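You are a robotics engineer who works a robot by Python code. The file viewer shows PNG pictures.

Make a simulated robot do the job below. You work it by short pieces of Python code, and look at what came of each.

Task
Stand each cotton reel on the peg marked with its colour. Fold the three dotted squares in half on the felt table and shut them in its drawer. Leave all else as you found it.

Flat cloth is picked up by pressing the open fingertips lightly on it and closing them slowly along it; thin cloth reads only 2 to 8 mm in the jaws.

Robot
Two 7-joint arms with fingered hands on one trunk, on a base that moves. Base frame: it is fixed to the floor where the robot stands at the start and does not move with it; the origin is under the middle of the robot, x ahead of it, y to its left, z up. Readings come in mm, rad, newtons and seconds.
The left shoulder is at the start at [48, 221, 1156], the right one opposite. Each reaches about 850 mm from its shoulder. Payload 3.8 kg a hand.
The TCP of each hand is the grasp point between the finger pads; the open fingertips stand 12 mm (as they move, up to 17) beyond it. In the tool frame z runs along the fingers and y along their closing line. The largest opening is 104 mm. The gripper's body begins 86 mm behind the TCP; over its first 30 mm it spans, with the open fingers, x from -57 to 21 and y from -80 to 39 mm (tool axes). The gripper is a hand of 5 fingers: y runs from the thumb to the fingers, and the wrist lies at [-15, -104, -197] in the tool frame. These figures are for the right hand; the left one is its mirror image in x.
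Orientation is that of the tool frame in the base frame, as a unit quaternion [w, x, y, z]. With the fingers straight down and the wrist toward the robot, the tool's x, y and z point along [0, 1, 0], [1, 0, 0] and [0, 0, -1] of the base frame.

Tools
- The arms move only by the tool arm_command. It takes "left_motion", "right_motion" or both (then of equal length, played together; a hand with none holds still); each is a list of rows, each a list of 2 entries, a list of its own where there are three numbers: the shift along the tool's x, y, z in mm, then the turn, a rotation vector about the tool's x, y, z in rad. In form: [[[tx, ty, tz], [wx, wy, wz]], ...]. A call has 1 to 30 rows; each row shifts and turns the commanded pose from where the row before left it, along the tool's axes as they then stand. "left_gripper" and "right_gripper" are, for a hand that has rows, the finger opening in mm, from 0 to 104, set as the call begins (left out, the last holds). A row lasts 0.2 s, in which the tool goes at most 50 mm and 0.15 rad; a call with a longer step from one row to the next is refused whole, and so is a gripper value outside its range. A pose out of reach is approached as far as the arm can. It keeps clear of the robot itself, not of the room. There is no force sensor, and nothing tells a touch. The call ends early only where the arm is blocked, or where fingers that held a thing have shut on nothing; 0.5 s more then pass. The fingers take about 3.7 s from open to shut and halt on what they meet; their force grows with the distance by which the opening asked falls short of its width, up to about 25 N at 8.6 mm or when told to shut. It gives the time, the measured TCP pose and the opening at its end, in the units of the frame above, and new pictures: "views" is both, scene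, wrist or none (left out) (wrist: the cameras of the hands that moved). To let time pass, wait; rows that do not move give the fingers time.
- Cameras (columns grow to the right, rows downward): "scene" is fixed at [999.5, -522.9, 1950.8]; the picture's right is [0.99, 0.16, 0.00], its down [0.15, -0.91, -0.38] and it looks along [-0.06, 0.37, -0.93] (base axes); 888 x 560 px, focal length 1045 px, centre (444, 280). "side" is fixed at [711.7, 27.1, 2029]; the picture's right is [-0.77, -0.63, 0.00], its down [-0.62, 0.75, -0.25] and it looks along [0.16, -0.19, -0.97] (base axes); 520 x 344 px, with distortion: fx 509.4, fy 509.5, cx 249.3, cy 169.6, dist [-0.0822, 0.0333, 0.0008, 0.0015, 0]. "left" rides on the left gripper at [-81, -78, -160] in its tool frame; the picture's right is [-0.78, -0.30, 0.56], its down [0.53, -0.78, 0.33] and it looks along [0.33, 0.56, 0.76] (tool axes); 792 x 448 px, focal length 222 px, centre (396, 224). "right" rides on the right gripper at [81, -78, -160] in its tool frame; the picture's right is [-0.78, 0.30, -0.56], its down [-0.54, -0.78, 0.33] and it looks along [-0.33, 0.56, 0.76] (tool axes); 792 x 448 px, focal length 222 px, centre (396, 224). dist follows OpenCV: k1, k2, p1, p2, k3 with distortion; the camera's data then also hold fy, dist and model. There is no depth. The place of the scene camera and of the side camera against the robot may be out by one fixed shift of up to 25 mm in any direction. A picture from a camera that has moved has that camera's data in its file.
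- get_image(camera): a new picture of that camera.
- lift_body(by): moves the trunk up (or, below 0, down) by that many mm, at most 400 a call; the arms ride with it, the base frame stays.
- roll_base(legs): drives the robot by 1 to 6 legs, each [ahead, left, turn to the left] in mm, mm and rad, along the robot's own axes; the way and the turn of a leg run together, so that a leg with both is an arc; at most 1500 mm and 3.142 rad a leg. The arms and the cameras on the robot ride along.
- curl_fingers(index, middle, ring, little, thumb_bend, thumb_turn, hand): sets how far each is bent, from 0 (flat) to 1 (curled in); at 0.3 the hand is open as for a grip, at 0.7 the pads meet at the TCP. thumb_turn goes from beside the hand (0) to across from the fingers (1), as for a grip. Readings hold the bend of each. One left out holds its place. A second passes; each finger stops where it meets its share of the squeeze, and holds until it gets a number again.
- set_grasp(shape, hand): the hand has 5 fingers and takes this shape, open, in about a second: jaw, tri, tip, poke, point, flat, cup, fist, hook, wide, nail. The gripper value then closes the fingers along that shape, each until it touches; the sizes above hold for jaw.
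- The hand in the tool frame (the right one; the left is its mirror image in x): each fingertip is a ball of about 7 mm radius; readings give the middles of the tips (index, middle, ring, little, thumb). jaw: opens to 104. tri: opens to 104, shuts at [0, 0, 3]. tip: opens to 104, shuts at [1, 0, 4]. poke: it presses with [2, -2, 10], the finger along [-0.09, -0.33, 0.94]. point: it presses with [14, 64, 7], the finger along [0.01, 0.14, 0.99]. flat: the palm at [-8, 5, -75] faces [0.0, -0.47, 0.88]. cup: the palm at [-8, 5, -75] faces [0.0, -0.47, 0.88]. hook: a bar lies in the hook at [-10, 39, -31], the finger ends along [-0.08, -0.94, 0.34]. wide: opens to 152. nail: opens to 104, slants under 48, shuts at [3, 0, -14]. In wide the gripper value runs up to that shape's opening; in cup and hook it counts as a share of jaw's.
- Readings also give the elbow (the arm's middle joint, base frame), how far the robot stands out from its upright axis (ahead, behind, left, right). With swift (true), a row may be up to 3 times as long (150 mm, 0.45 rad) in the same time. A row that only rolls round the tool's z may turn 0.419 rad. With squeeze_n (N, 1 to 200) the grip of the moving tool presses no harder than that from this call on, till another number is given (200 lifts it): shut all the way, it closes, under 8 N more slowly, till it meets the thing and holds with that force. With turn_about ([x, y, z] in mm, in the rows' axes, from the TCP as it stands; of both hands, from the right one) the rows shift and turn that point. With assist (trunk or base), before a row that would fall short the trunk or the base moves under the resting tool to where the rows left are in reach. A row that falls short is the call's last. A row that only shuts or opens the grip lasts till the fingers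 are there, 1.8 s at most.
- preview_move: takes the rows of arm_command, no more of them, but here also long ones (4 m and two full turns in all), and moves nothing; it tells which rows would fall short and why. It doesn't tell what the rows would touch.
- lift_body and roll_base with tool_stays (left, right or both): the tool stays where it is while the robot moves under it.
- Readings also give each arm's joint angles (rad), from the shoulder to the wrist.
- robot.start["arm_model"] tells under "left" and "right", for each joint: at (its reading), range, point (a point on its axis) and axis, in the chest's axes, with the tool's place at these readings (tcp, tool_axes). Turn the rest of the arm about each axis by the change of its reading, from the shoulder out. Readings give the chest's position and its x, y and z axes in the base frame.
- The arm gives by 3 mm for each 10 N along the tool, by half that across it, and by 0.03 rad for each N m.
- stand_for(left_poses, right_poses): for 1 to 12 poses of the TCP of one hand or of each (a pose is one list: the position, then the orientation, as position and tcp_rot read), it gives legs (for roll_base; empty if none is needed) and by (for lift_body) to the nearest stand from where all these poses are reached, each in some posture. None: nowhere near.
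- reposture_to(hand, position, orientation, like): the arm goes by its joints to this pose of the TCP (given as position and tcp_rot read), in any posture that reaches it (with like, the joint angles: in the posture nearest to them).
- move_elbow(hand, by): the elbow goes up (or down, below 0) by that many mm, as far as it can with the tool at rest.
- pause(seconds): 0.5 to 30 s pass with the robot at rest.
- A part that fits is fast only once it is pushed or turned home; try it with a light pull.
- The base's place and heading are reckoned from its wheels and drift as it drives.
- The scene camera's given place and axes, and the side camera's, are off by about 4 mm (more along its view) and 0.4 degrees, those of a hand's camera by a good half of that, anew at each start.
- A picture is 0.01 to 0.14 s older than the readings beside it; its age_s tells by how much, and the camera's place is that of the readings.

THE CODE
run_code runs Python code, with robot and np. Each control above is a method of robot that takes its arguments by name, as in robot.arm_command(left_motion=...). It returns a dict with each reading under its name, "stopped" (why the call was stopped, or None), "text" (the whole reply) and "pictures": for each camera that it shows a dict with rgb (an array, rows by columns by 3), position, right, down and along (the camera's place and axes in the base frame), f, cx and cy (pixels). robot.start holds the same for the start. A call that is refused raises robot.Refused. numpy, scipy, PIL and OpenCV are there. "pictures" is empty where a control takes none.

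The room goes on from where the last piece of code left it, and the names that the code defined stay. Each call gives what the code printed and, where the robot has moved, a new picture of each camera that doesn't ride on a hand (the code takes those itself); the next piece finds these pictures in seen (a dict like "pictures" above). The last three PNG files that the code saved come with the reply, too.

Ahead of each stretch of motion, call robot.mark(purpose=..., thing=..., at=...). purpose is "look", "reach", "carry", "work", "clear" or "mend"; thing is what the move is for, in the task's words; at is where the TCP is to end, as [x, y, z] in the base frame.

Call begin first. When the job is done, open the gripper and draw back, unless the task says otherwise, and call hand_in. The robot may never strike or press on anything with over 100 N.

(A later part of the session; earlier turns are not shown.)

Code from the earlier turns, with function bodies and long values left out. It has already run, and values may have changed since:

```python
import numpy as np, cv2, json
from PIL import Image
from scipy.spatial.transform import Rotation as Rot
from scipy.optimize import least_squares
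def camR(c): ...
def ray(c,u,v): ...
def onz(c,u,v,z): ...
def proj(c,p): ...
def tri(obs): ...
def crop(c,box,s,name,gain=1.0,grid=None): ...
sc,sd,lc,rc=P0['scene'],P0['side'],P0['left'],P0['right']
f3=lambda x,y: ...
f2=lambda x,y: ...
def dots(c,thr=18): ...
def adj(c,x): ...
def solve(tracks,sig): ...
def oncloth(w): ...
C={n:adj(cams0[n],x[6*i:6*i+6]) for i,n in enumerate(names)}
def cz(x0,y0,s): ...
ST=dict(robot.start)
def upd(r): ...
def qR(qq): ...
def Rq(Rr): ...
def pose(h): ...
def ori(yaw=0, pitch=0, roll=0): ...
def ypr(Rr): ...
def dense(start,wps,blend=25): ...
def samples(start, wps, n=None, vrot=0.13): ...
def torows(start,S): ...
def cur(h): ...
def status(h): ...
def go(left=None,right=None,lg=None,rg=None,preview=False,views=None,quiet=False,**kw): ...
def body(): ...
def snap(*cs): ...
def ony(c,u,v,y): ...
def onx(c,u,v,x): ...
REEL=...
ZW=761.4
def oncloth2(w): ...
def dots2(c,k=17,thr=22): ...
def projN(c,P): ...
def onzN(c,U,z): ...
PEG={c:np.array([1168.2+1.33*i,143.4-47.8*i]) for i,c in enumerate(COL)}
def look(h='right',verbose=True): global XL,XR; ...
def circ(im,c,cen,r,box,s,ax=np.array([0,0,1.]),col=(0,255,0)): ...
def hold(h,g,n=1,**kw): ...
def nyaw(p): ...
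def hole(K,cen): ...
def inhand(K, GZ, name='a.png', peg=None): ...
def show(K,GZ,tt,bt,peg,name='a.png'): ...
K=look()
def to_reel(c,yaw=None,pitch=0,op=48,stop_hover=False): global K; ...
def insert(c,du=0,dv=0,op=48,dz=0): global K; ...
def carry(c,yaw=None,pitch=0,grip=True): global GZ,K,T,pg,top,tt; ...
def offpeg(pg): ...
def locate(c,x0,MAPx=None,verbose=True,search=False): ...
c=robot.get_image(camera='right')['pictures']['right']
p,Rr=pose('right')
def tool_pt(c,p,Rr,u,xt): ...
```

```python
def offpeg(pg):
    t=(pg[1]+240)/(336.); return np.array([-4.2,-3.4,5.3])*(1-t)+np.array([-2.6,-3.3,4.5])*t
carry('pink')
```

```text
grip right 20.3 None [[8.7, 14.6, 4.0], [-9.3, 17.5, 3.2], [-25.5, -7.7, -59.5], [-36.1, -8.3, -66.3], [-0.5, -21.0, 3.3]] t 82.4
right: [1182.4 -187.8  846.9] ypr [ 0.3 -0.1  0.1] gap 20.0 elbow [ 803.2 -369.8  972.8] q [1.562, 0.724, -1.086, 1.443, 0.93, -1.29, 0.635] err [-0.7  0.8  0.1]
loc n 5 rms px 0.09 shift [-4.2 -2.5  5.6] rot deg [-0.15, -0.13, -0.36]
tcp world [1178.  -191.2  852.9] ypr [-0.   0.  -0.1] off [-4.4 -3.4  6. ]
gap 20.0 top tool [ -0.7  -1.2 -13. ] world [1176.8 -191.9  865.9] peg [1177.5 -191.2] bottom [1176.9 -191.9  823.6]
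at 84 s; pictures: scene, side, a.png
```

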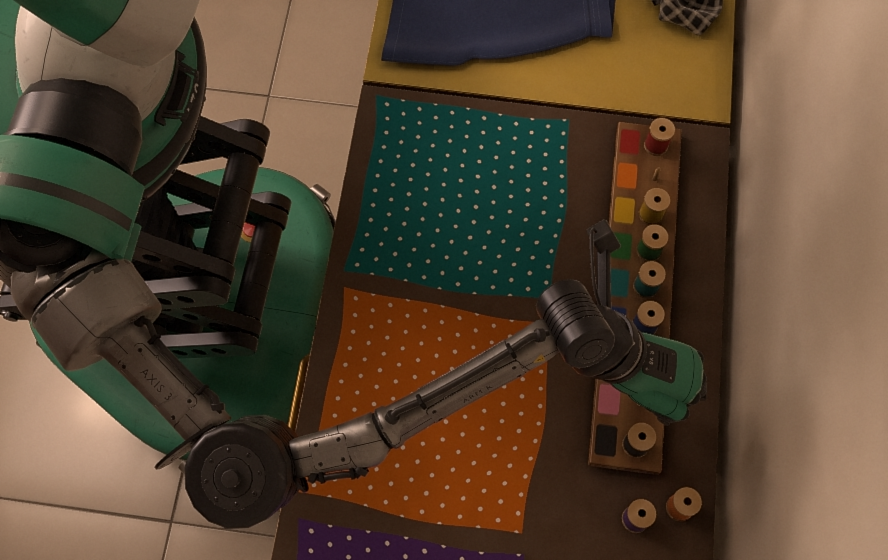

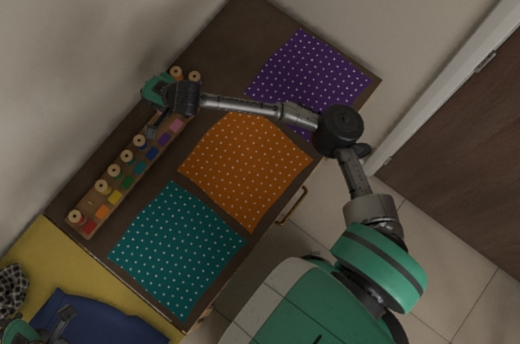

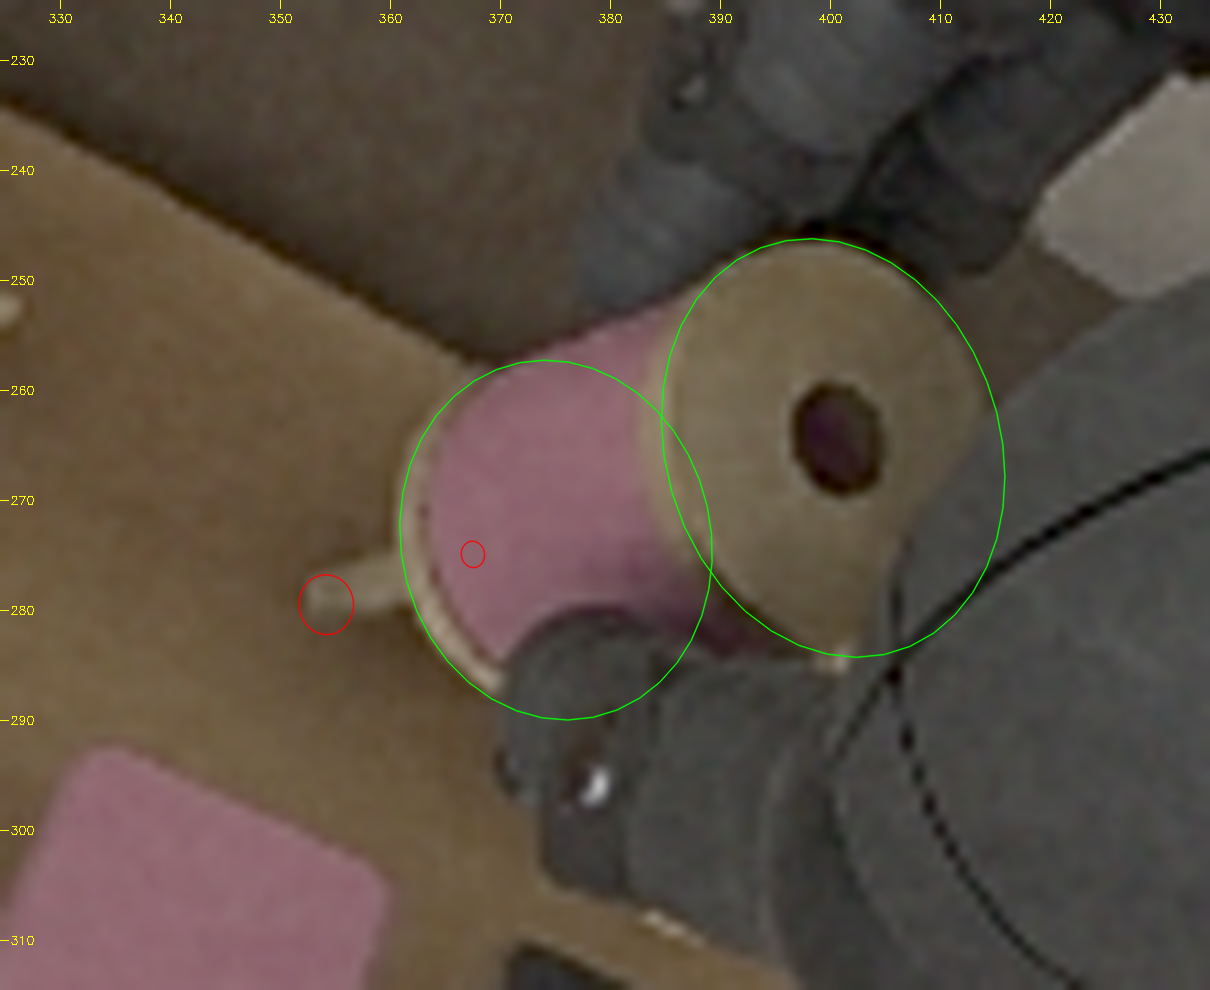

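```python
OFFR=np.array([-5.8,-4.3,5.6])
if insert('pink',0.0,-0.2): to_reel('purple',yaw=-33,op=47)
```

```text
shift [  0.5   0.6 -12.1]
right: [1183.2 -187.7  800.7] ypr [0.2 0.1 0.1] gap 20.0 elbow [ 798.1 -369.9  954.1] q [1.48, 0.724, -1.1, 1.435, 0.878, -1.206, 0.658] err [-0.4  0.3  2. ]
loc: too few dots
tcp world [1178.8 -191.1  806.7] ypr [-0.2  0.2 -0.1] off [-4.4 -3.4  6. ]
seated: in-hand move [-0.  -0.1 -0. ] top [1177.5 -191.8  819.7] peg [1177.5 -191.2]
grip right 47.7 None [[9.1, 31.9, 3.7], [-8.6, 30.7, 3.2], [-24.9, -7.3, -55.4], [-37.1, -8.1, -62.0], [-0.6, -31.9, 2.7]] t 87.5
right: [1193.5 -314.2  785.2] ypr [-32.9  -0.    0.2] gap 46.7 elbow [ 787.9 -383.   959.1] q [1.485, 0.782, -1.114, 1.29, 0.716, -1.326, 1.051] err [-0.5  0.3 -0.2]
loc n 8 rms px 0.2 shift [-5.2 -2.8  5.7] rot deg [-0.15, -0.11, -0.35]
tcp world [1187.9 -317.6  791.2] ypr [-33.2   0.1   0.1] off [-5.6 -3.4  6. ]
reel seen [1188.2 -318.1  803.5] in tool [ -0.3   0.6 -12.3]
at 90 s; pictures: scene, side, b.png, a.png
```

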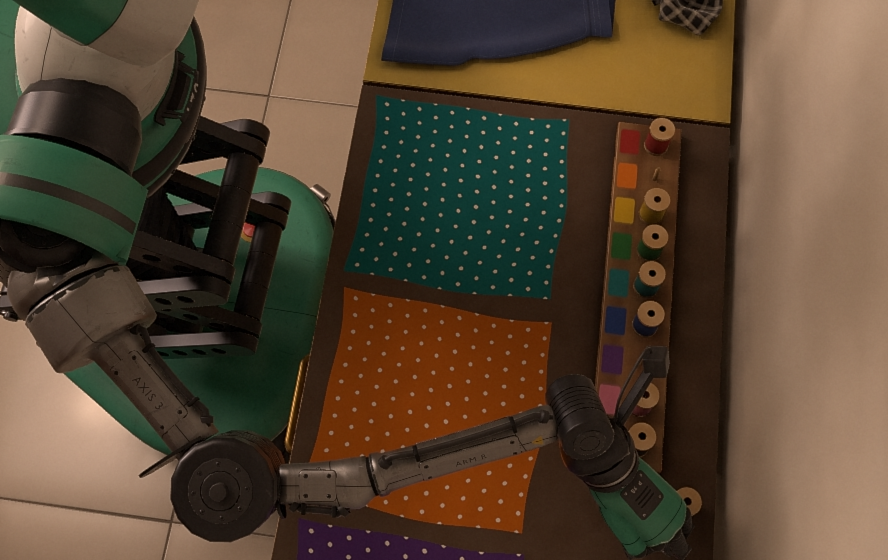

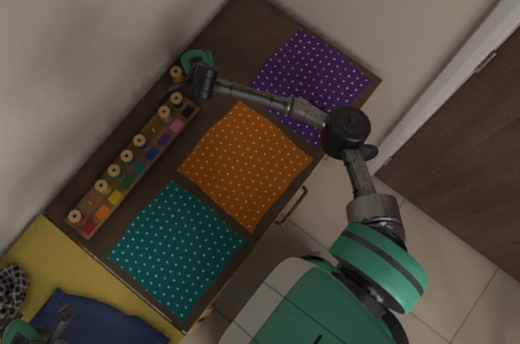

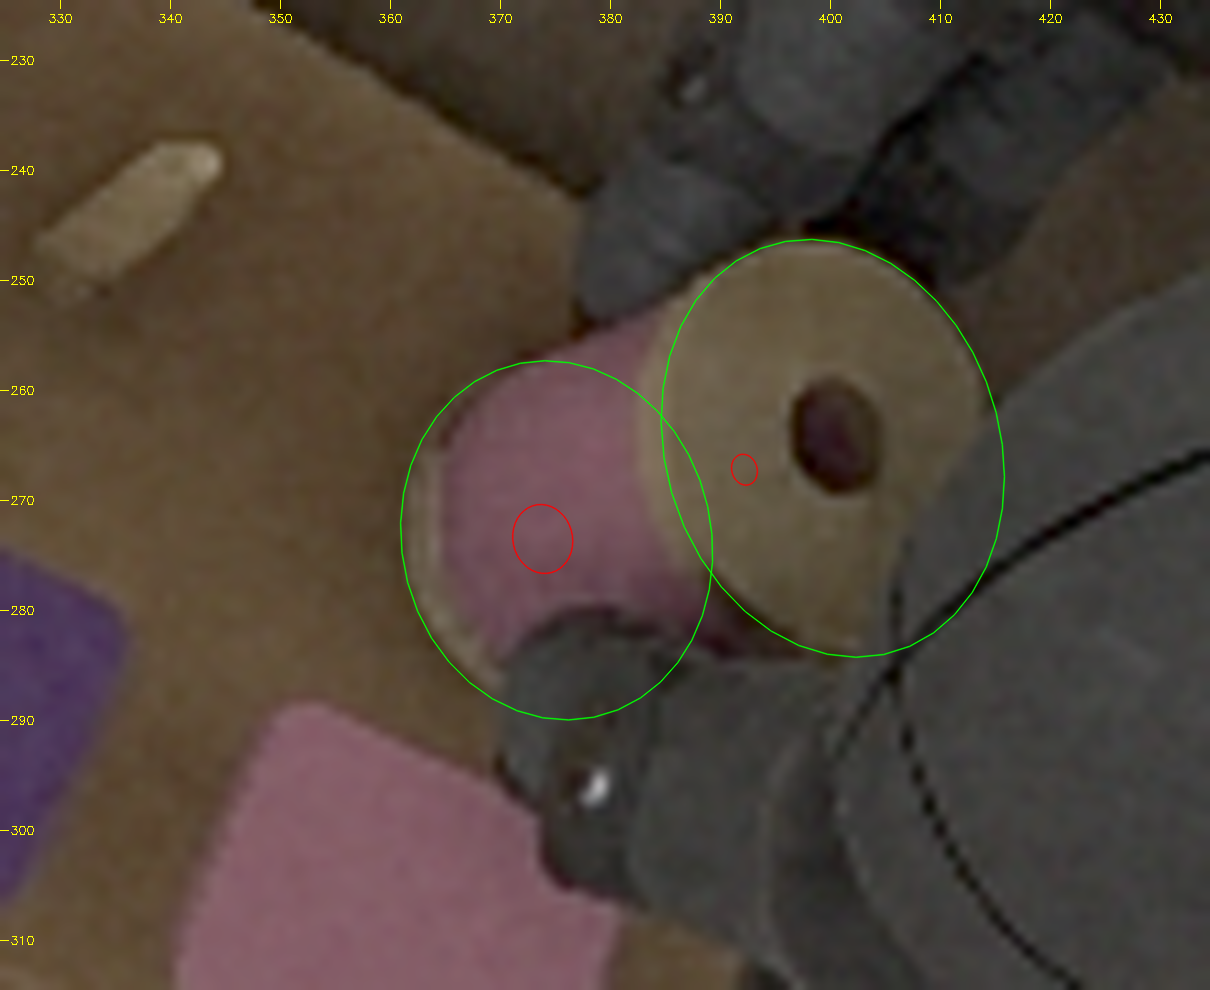

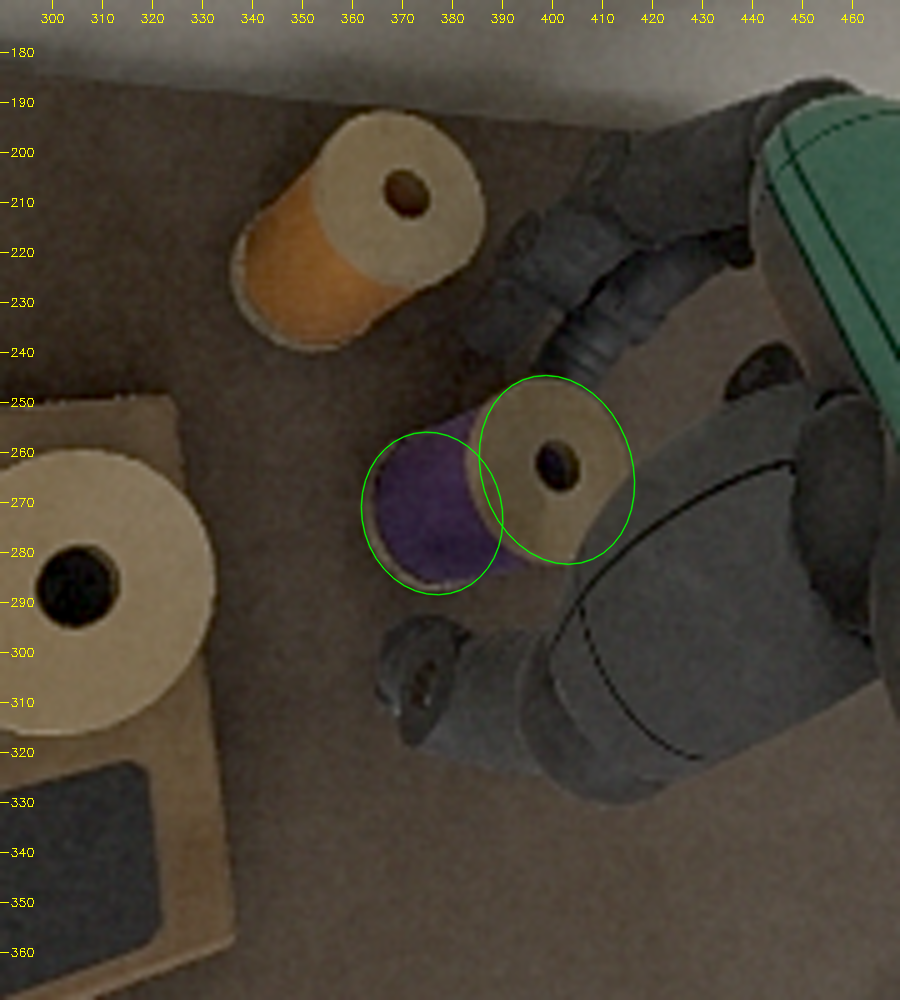

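```python
carry('purple')
```

```text
grip right 20.2 None [[8.0, 15.4, 3.6], [-7.7, 16.8, 4.1], [-25.4, -8.2, -60.3], [-36.6, -7.7, -66.4], [0.8, -20.5, 3.1]] t 91.8
right: [1181.  -140.7  847.3] ypr [ 4.9 -0.3 -0.2] gap 19.4 elbow [ 816.7 -350.1  971.8] q [1.578, 0.642, -1.107, 1.435, 0.927, -1.293, 0.623] err [-0.5  0.   0.4]
loc n 11 rms px 0.1 shift [-3.9 -2.2  5.5] rot deg [-0.14, -0.13, -0.38]
tcp world [1177.  -143.8  853.2] ypr [ 4.6 -0.1 -0.4] off [-4.  -3.1  5.9]
gap 19.4 top tool [ -2.1  -1.9 -12.3] world [1175.3 -145.9  865.5] peg [1176.2 -143.4] bottom [1175.2 -146.2  823.2]
at 94 s; pictures: scene, side, a.png
```

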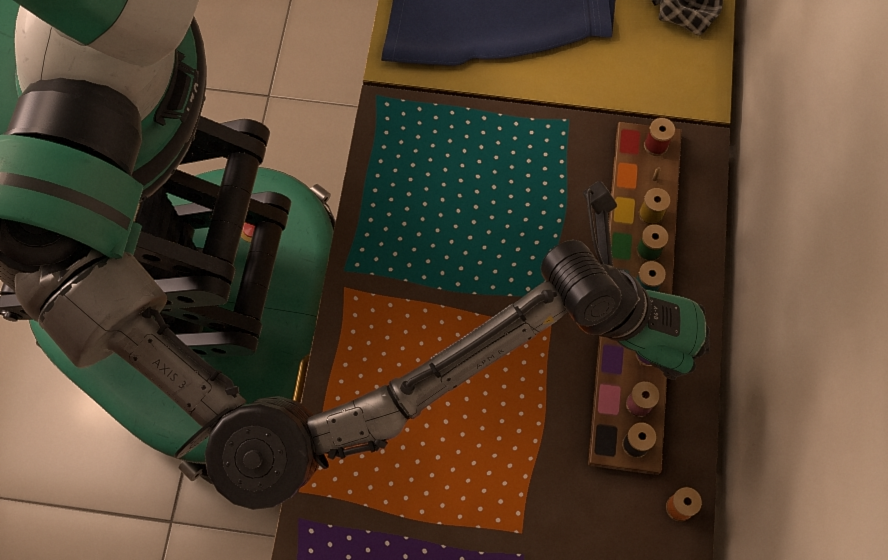

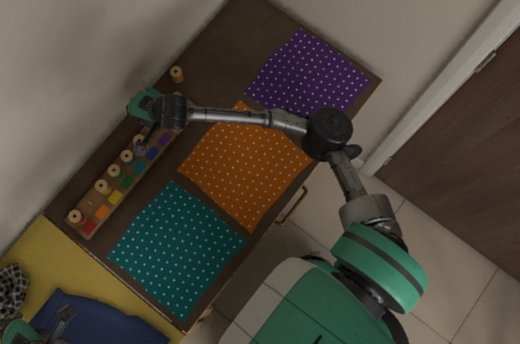

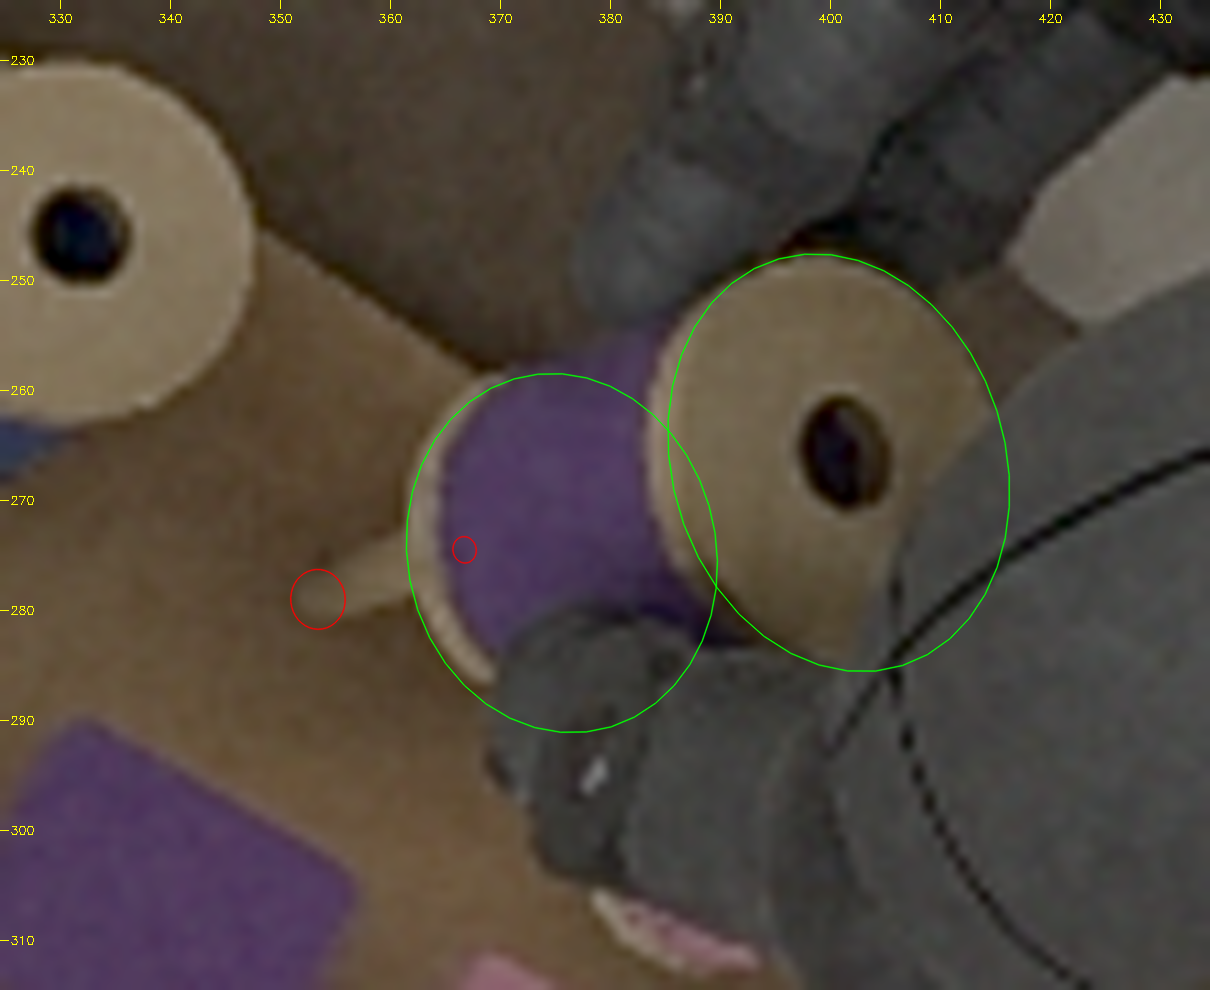

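```python
if insert('purple',0.3,-0.6,op=46):
    rp=np.array([1235.4,-298.3]); Rr=ori(-54)
    robot.mark(purpose='reach',thing='orange cotton reel',at=[*rp,793])
    p0,R0=cur('right'); e=np.r_[rp,0]-OFFR+Rr.apply([0,-1,0])
    w=[(p0+[0,0,34],None,25),(p0+[0,-20,52],None,40),(e+[-25,12,852],Rr,46),(e+[0,0,828],None,25),(e+[0,0,793],None,18)]
    r=go(right=w,preview=True)
    if 'every row is in reach' in r['text']:
        go(right=w); K=look()
        box=(290,170,470,370); im=crop(K,box,5,None,1.5,10)
        circ(im,K,np.r_[rp,803.5],15.6,box,5); Image.fromarray(im).save('a.png')
        hu=hole(K,np.r_[rp,803.5]); print('in tool',K['R'].inv().apply(onz(K,*hu,803.5)-K['tcp']))
```

```text
shift [  0.3   2.8 -11.7]
right: [1181.1 -137.6  801.5] ypr [ 4.9 -0.  -0.2] gap 19.4 elbow [ 812.1 -349.   952.2] q [1.499, 0.639, -1.124, 1.428, 0.871, -1.215, 0.648] err [-0.7  0.3  2.3]
loc n 4 rms px 0.14 shift [-3.8 -2.5  5.5] rot deg [-0.17, -0.13, -0.37]
tcp world [1177.2 -141.1  807.4] ypr [ 4.6  0.1 -0.3] off [-3.9 -3.5  5.9]
seated: in-hand move [ 0.4  0.6 -0. ] top [1176.  -142.8  819.7] peg [1176.2 -143.4]
grip right 45.9 None [[8.3, 30.0, 3.5], [-8.0, 29.5, 3.6], [-24.9, -6.6, -55.4], [-35.3, -7.0, -63.3], [-0.5, -31.2, 3.2]] t 97.4
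14 rows; every row is in reach
right fingertips at the last pose, as now bent (base frame): [[1265.0, -312.0, 784.0], [1252.0, -322.0, 784.0], [1216.0, -302.0, 843.0], [1207.0, -309.0, 851.0], [1222.0, -268.0, 785.0]]
right: [1240.8 -293.1  787.4] ypr [-53.7  -0.    0. ] gap 46.1 elbow [ 845.9 -292.1  976.1] q [1.627, 0.424, -1.168, 0.787, 0.59, -1.428, 1.276] err [0.2 0.1 0. ]
loc: too few dots
tcp world [1236.6 -295.9  793.2] ypr [-54.1   0.2   0. ] off [-4.2 -2.8  5.8]
in tool [ -0.8   2.4 -10.3]
at 101 s; pictures: scene, side, b.png, a.png
```

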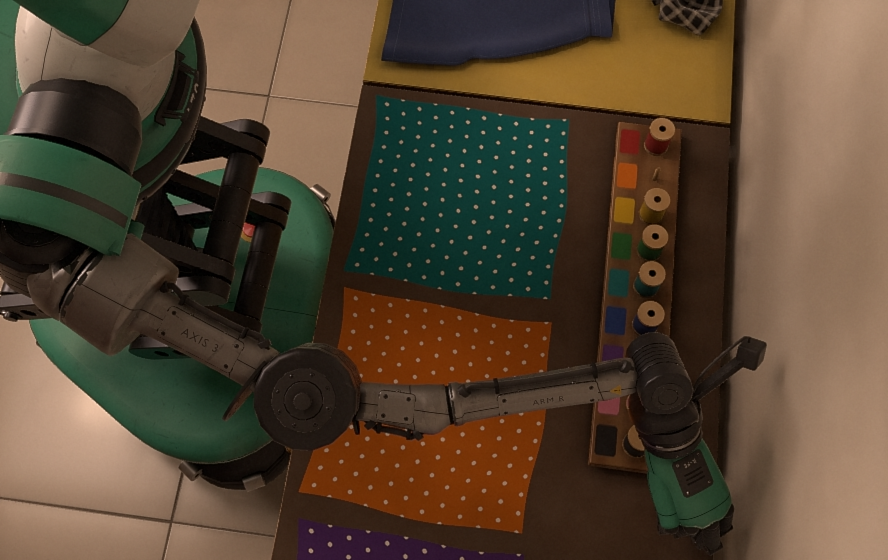

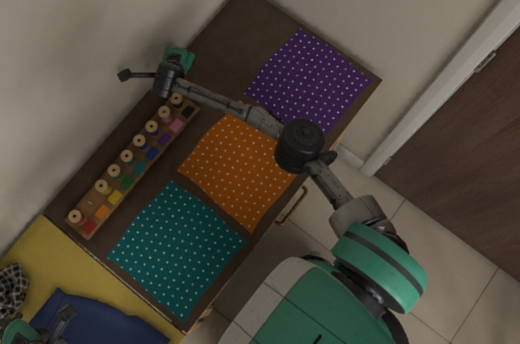

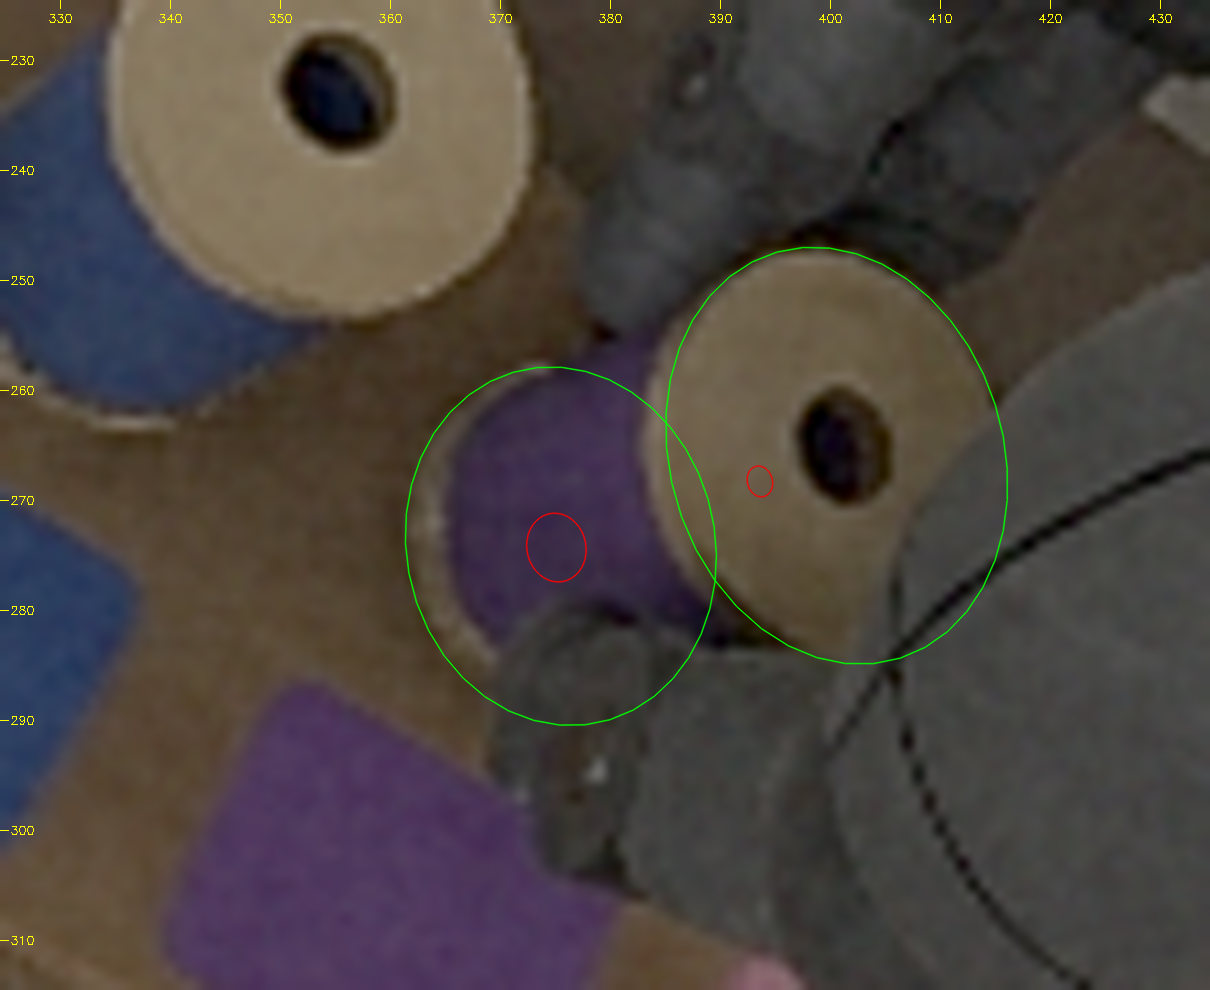

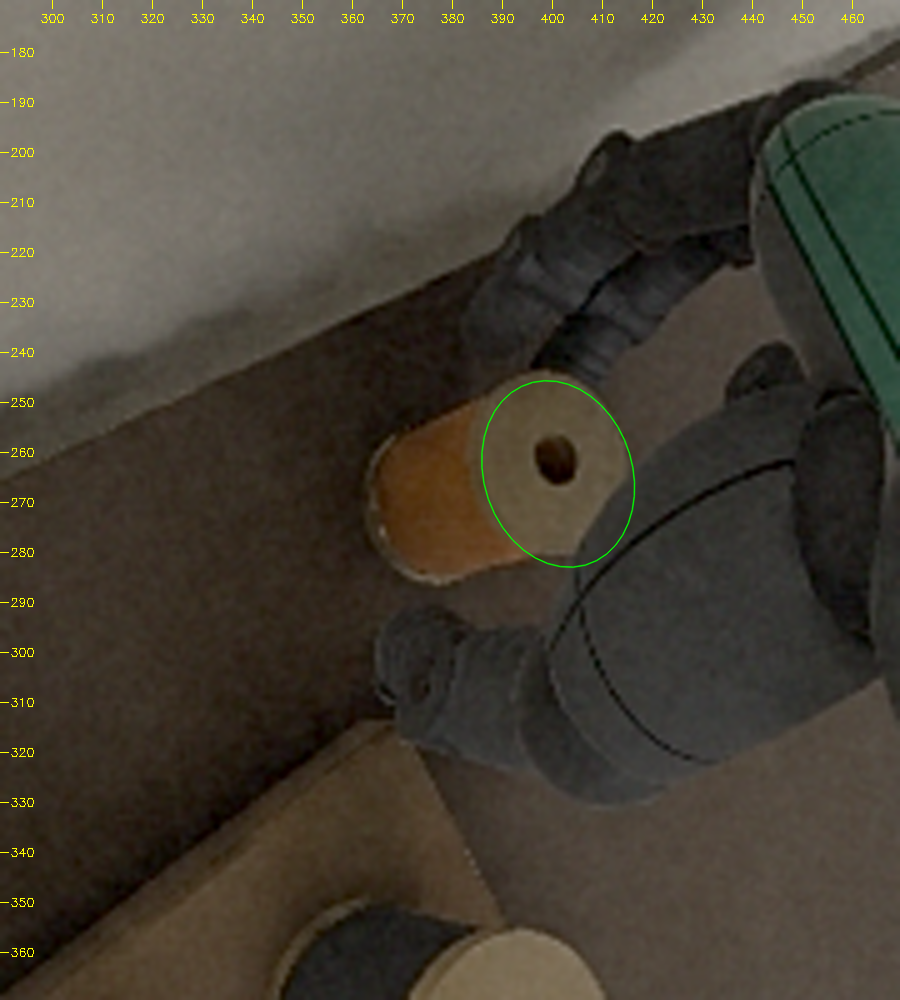

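```python
GZ=K['tcp'][2]-761.2; hold('right',0,squeeze_n=8)
pg=PEG['orange']; yw=nyaw(pg)-3; Rr=ori(yw)
robot.mark(purpose='carry',thing='orange cotton reel',at=[*pg,807])
p0,R0=cur('right'); e=np.r_[pg,0]-offpeg(pg)-Rr.apply([-0.5,-1.0,0])+[.6,-.4,0]
go(right=[(p0+[-3,0,42],None,25),(p0+[-30,20,76],ori(-50),40),(e+[0,-25,870],Rr,46),(e+[0,0,854],None,22)])
XR=np.r_[-2.5,-2.4,4.8,np.radians([-0.05,0.05,-0.42])]
K=look(); top,tt,samp,T=inhand(K,GZ); print('gap',ST['right_finger_gap'],'top tool',tt,'world',top,'peg',pg,'bottom',T([tt[0],tt[1],GZ]))
show(K,GZ,tt,tt,pg);
```

```text
grip right 20.8 None [[9.0, 14.5, 4.0], [-8.2, 16.3, 3.9], [-24.8, -7.7, -61.1], [-36.5, -7.6, -65.5], [-0.5, -21.1, 3.7]] t 102.6
right: [1173.2  100.   849.3] ypr [23.2 -0.  -0.4] gap 19.5 elbow [ 863.1 -190.9  983.1] q [1.667, 0.077, -1.173, 1.066, 0.888, -1.234, 0.52] err [-0.3  0.6 -0.2]
loc n 13 rms px 0.11 shift [-1.1 -3.1  4.8] rot deg [0.13, 0.34, -0.4]
tcp world [1170.9   96.6  853.3] ypr [22.8 -0.3 -0.2] off [-2.3 -3.4  4. ]
gap 19.5 top tool [ -0.9  -1.  -10.3] world [1170.4   95.3  863.7] peg [1169.5   95.6] bottom [1170.2   95.2  821.4]
at 106 s; pictures: scene, side, a.png
```

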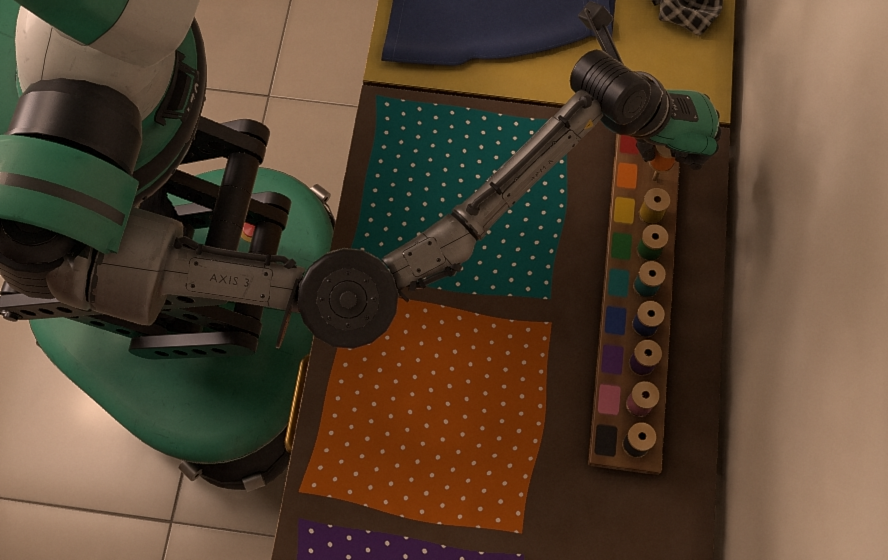

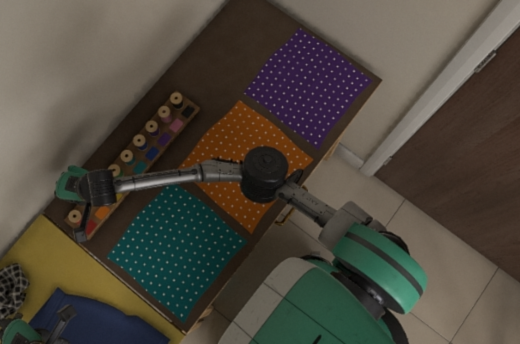

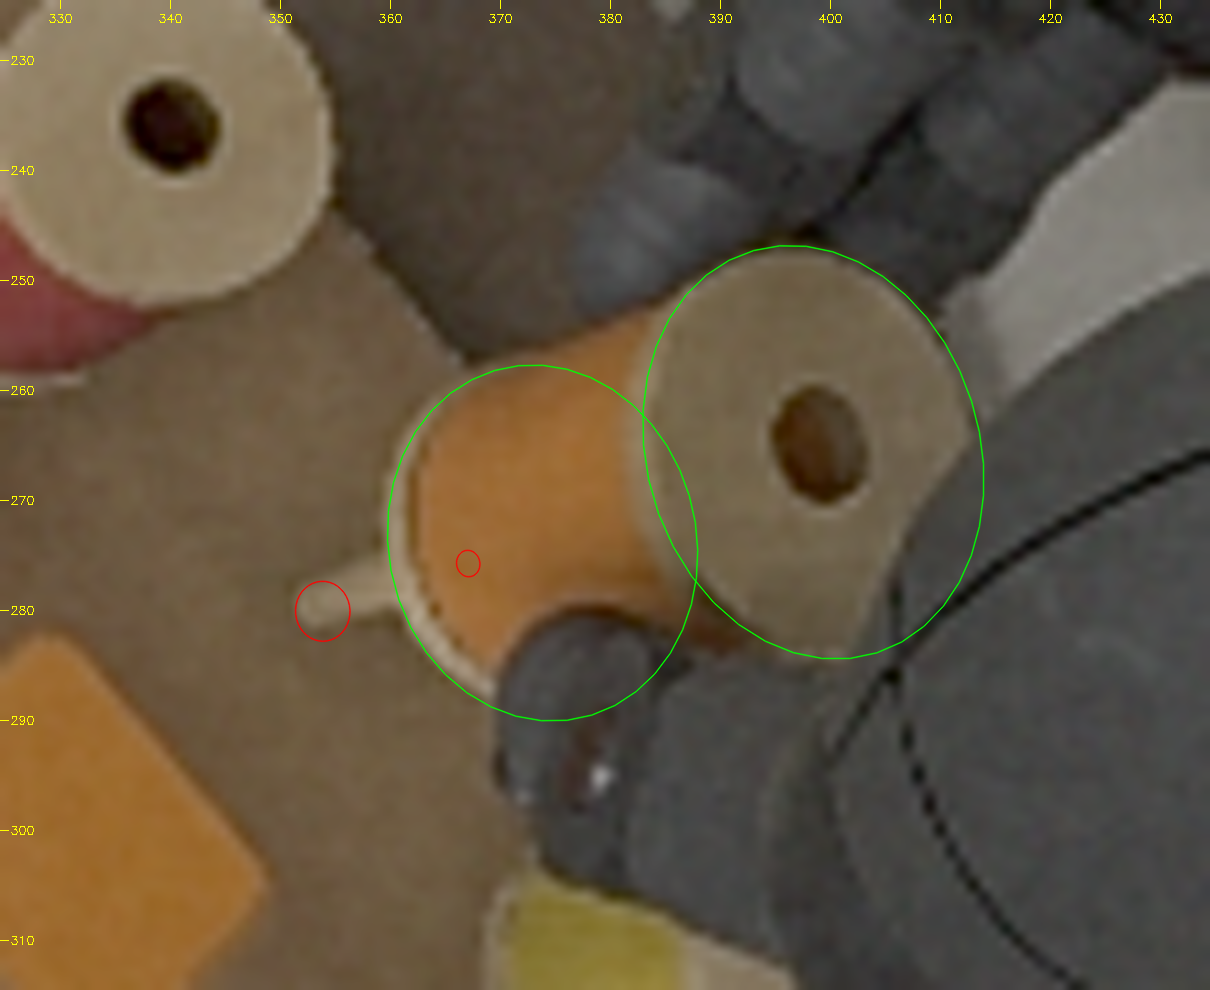

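```python
ok=insert('orange',0.0,0.2,op=46)
# top-down map of the table from the start pictures, for planning the folds
def ortho(c,x0,x1,y0,y1,z=ZW,s=2):
    # picture: up = +x (away), left = +y
    X,Y=np.meshgrid(np.arange(x1,x0,-1/s),np.arange(y1,y0,-1/s),indexing='ij')
    q=(np.stack([X,Y,np.full_like(X,z)],-1)-c['position'])@camR(c).T; xx,yy=q[...,0]/q[...,2],q[...,1]/q[...,2]
    if 'dist' in c:
        k1,k2,p1,p2,k3=c['dist']; r2=xx*xx+yy*yy; ss=1+k1*r2+k2*r2**2
        xx,yy=xx*ss+2*p1*xx*yy+p2*(r2+2*xx*xx), yy*ss+p1*(r2+2*yy*yy)+2*p2*xx*yy
    u=c['f']*xx+c['cx']; v=c['f']*yy+c['cy']; u[q[...,2]<0]=-9
    return cv2.remap(c['rgb'],u.astype(np.float32),v.astype(np.float32),cv2.INTER_CUBIC)
def orthoG(c,x0,x1,y0,y1,name,z=ZW,s=2,gain=1.4,g=50):
    im=(255*(ortho(c,x0,x1,y0,y1,z,s)/255.)**(1/gain)).astype(np.uint8)
    for x in range(int(np.ceil(x0/g))*g,int(x1),g):
        for y in range(int(np.ceil(y0/g))*g,int(y1),g):
            cv2.drawMarker(im,(int((y1-y)*s),int((x1-x)*s)),(255,255,0),cv2.MARKER_CROSS,5,1)
        cv2.putText(im,str(x),(2,int((x1-x)*s)+4),0,.45,(255,255,0),1)
    for y in range(int(np.ceil(y0/g))*g,int(y1),g): cv2.putText(im,str(y),(int((y1-y)*s)-16,12),0,.45,(255,255,0),1)
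    if name: Image.fromarray(im).save(name)
    return im
orthoG(C['side'],740,1300,-680,220,'a.png',s=1.6);
```

```text
shift [-0.6  0.6 -9.9]
right: [1172.1  100.3  803.9] ypr [23.1  0.1 -0.2] gap 19.5 elbow [ 857.8 -193.   959.8] q [1.59, 0.086, -1.199, 1.073, 0.838, -1.168, 0.541] err [-0.8  0.4  0.3]
loc n 8 rms px 0.11 shift [-1.4 -3.   4.7] rot deg [0.12, 0.35, -0.43]
tcp world [1169.4   96.8  807.8] ypr [22.7 -0.1  0.1] off [-2.7 -3.5  3.9]
seated: in-hand move [ 0.4 -0.3  0. ] top [1168.4   95.8  818.1] peg [1169.5   95.6]
grip right 45.8 None [[7.8, 30.1, 3.7], [-8.5, 30.1, 3.9], [-24.5, -6.5, -55.8], [-35.7, -8.7, -61.8], [0.2, -31.4, 3.6]] t 109.0
at 109 s; pictures: scene, side, b.png, a.png
```

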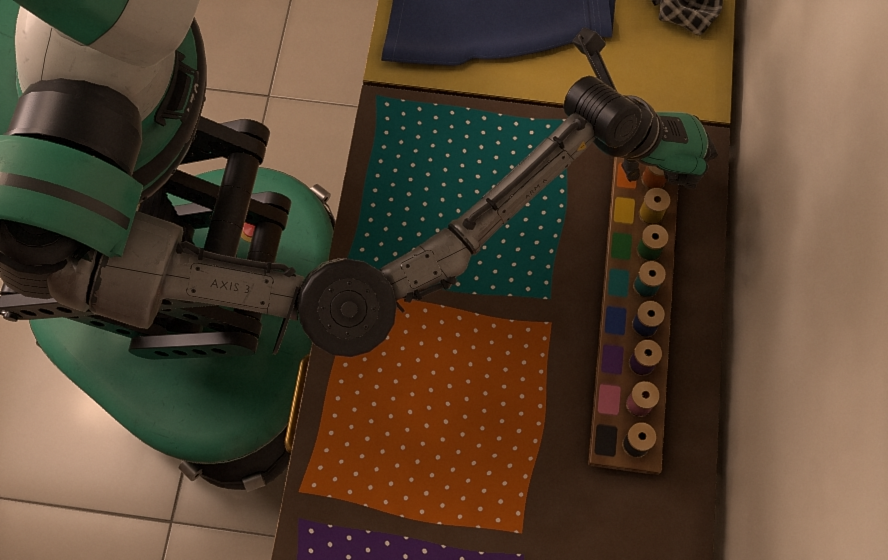

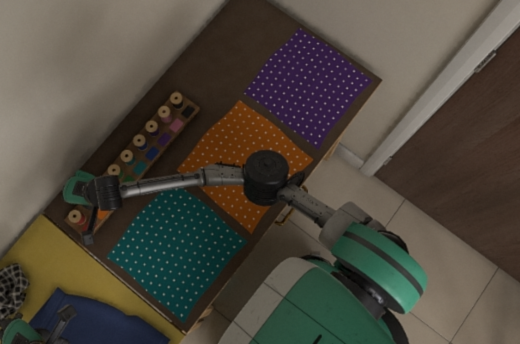

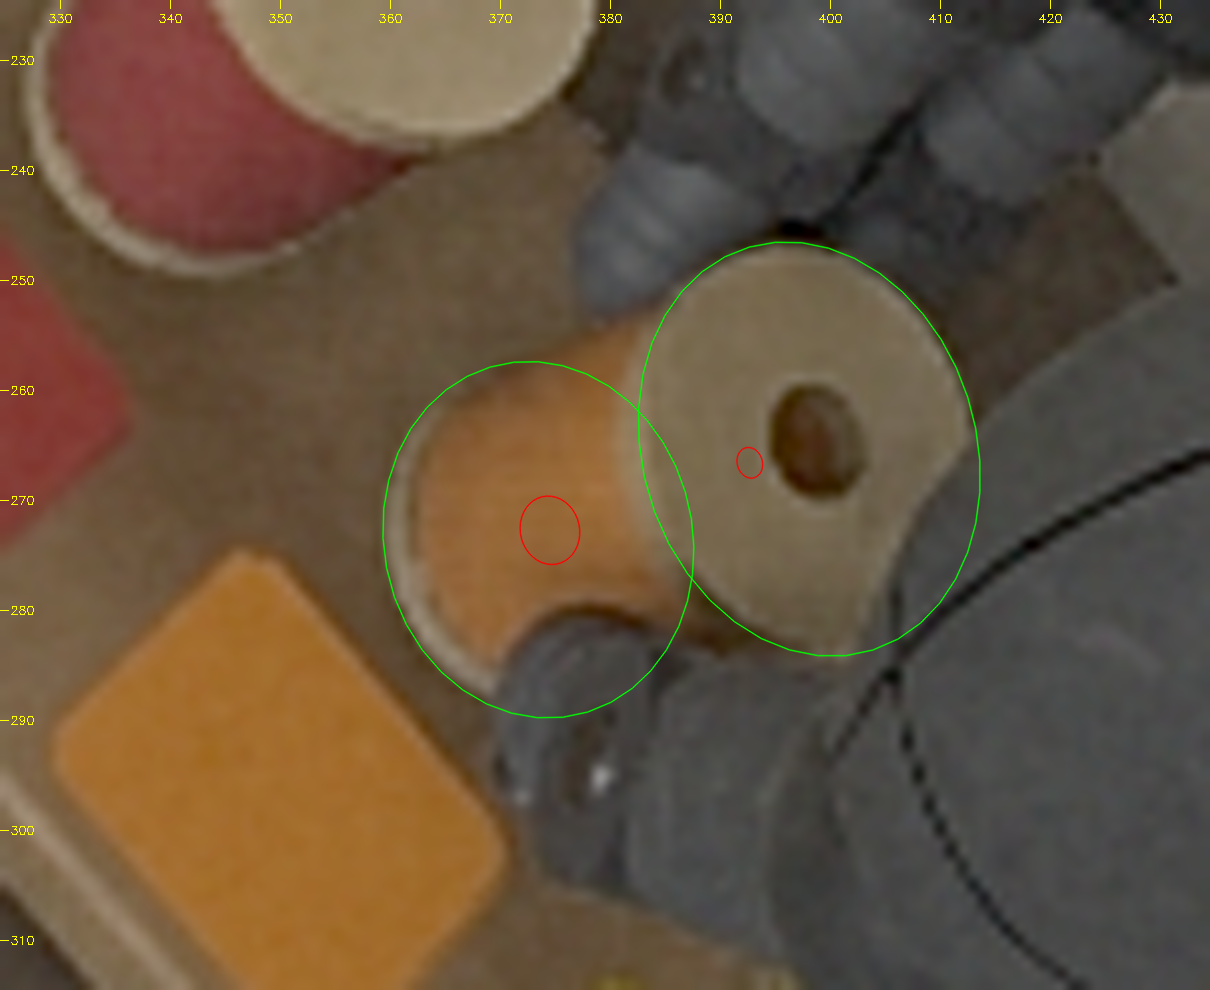

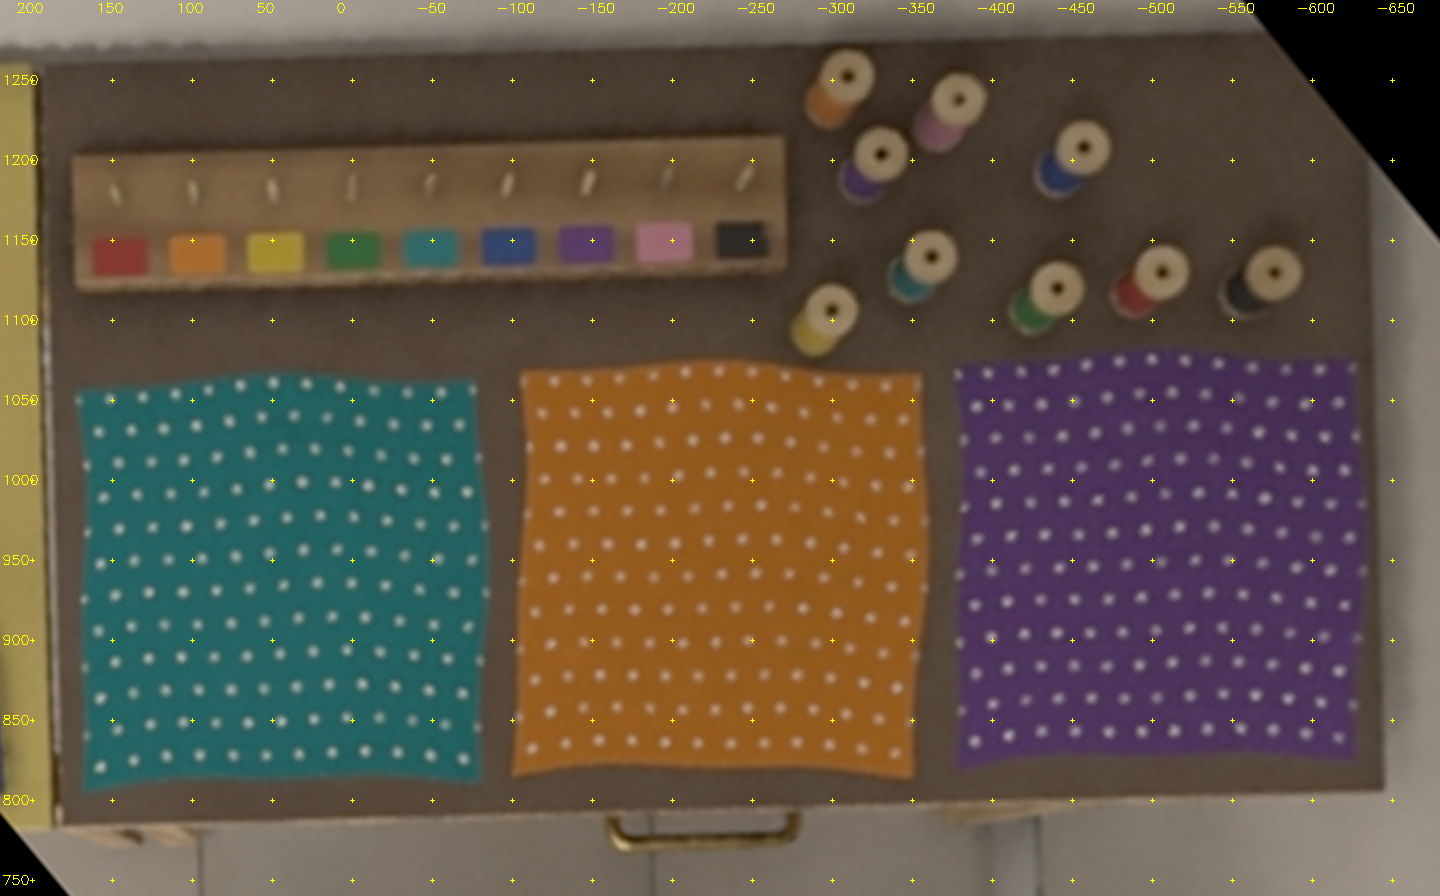

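```python
AM=robot.start['arm_model']
def fk(h,qv):
    m=AM[h]; Rm=np.eye(3); t=np.zeros(3); pts=[]
    for i in range(7):
        p=np.array(m['point'][i]); a=np.array(m['axis'][i]); a=a/np.linalg.norm(a)
        pts.append(Rm@p+t)
        Ri=Rot.from_rotvec(a*(qv[i]-m['at'][i])).as_matrix()
        t=t+Rm@(p-Ri@p); Rm=Rm@Ri
    return Rm@np.array(m['tcp'])+t, Rm@np.array(m['tool_axes']).T, pts
def chest(bx,by,hd,lift):
    t=-lift/110.; Rz=Rot.from_euler('z',hd,degrees=True)
    return np.array([bx,by,0])+Rz.apply([9.7+45.5*t,0,1160.6-120.5*t]), (Rz*Rot.from_euler('y',0.132+0.159*t)).as_matrix()
def swivel(pts,Rc):
    s,e,w=pts[1],pts[3],pts[5]; ax=(w-s)/np.linalg.norm(w-s); v=(e-s)-ax*((e-s)@ax); dn=Rc.T@np.array([0,0,-1.]); dn=dn-ax*(dn@ax); dn/=np.linalg.norm(dn)
    return np.degrees(np.arctan2(np.cross(dn,v)@ax,dn@v))
def ik(h,st,p,Rr,sw=50,q0=None):
    pc,Rc=chest(*st); pt=Rc.T@(np.array(p)-pc); Rt=Rc.T@Rr.as_matrix(); rg=np.array(AM[h]['range']); sg=1 if h=='left' else -1
    def f(qv):
        a,b,pts=fk(h,qv); return np.r_[a-pt,300*Rot.from_matrix(b@Rt.T).as_rotvec(),0.1*(swivel(pts,Rc)-sg*sw)]
    q0=np.array([0.8,0.7,-0.4,1.7,0.6,-1.4,0.5]) if q0 is None else q0
    s=least_squares(f,q0,bounds=(rg[:,0]+.03,rg[:,1]-.03),max_nfev=60); a,b,pts=fk(h,s.x)
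    return dict(err=np.linalg.norm(s.fun[:6]),q=s.x,elbow=pc+Rc@pts[3],sw=sg*swivel(pts,Rc),d=np.linalg.norm(pts[5]-pts[1]))
for h in('left','right'):
    a_,b_,pts_=fk(h,ST[h+'_joint angles']); Rc=np.array(ST['chest axes']).T
    print(h,ST['chest position']+Rc@a_,ST[h+'_position'],swivel(pts_,Rc))
def chk(st,ps,sw=50):
    print('stand',st)
    for nm,h,p,yw in ps:
        r=ik(h,st,p,ori(*yw) if isinstance(yw,tuple) else ori(yw),sw); print(f"  {nm:8s}{h[0]} err {r['err']:.0f} d {r['d']:.0f} sw {r['sw']:.0f} elbow {r['elbow'].round()} q {np.round(r['q'],2).tolist()}")
TE=[('tealN','left',[835,143,772],-30),('tealN','right',[840,-57,772],30),('tealF','left',[1025,146,775],-30),('tealF','right',[1030,-54,775],30)]
OR=[('orN','left',[845,-126,772],-30),('orN','right',[845,-326,772],30),('orF','left',[1035,-129,775],-30),('orF','right',[1035,-329,775],30)]
PU=[('puN','left',[850,-403,772],-45),('puN','right',[855,-582,772],-8),('puF','left',[1040,-403,775],-45),('puF','right',[1040,-582,775],-8)]
chk((410,-90,0,-40),TE+OR); chk((450,-170,-22,-40),OR+PU,35)
```

```text
left [1020.6  355.3  914.9] [1020.8, 355.9, 915.2] 32.30842778611303
right [1172.2  100.3  803.7] [1172.6, 100.2, 803.7] -65.07079894725646
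stand (410, -90, 0, -40)
  tealN   l err 0 d 320 sw 50 elbow [457. 337. 901.] q [-0.04, 0.78, 0.01, 2.26, 0.83, -1.2, -0.05]
  tealN   r err 0 d 367 sw 50 elbow [ 649. -426.  902.] q [0.84, 0.49, -1.14, 2.08, 0.38, -1.36, 0.76]
  tealF   l err 0 d 493 sw 50 elbow [629. 305. 930.] q [0.79, 0.69, -0.52, 1.51, 0.96, -1.12, -0.18]
  tealF   r err 0 d 528 sw 50 elbow [ 714. -350.  944.] q [1.1, 0.22, -1.01, 1.31, 0.63, -1.11, 0.36]
  orN     l err 0 d 373 sw 50 elbow [651. 242. 903.] q [0.85, 0.48, -1.14, 2.05, 0.39, -1.36, 0.75]
  orN     r err 0 d 329 sw 50 elbow [ 466. -517.  901.] q [0.0, 0.79, -0.01, 2.22, 0.84, -1.2, -0.06]
  orF     l err 0 d 533 sw 50 elbow [717. 165. 946.] q [1.11, 0.2, -1.01, 1.28, 0.63, -1.1, 0.35]
  orF     r err 0 d 503 sw 50 elbow [ 637. -482.  934.] q [0.83, 0.67, -0.54, 1.45, 0.97, -1.11, -0.2]
stand (450, -170, -22, -40)
  orN     l err 26 d 259 sw 36 elbow [597. 187. 875.] q [-0.19, 0.62, -0.15, 2.48, 0.27, -1.34, 0.44]
  orN     r err 0 d 363 sw 35 elbow [ 490. -542.  861.] q [0.53, 0.45, -0.74, 2.09, 0.59, -1.33, 0.04]
  orF     l err 0 d 391 sw 35 elbow [707. 128. 866.] q [0.32, 0.56, -0.12, 1.98, 0.5, -1.34, 0.19]
  orF     r err 0 d 542 sw 35 elbow [ 639. -485.  925.] q [1.01, 0.07, -0.79, 1.22, 0.73, -1.16, -0.2]
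  puN     l err 0 d 407 sw 35 elbow [760.  -6. 868.] q [0.72, 0.24, -0.99, 1.91, 0.19, -1.46, 0.69]
  puN     r err 0 d 396 sw 35 elbow [ 437. -563.  866.] q [0.36, 0.55, -0.18, 1.96, 0.54, -1.32, 0.13]
  puF     l err 0 d 524 sw 35 elbow [805. -44. 913.] q [0.95, 0.17, -0.74, 1.34, 0.43, -1.2, 0.29]
  puF     r err 0 d 556 sw 35 elbow [ 609. -550.  935.] q [1.01, 0.3, -0.55, 1.13, 0.54, -1.12, 0.1]
at 109 s; pictures: none, as the robot has not moved
```

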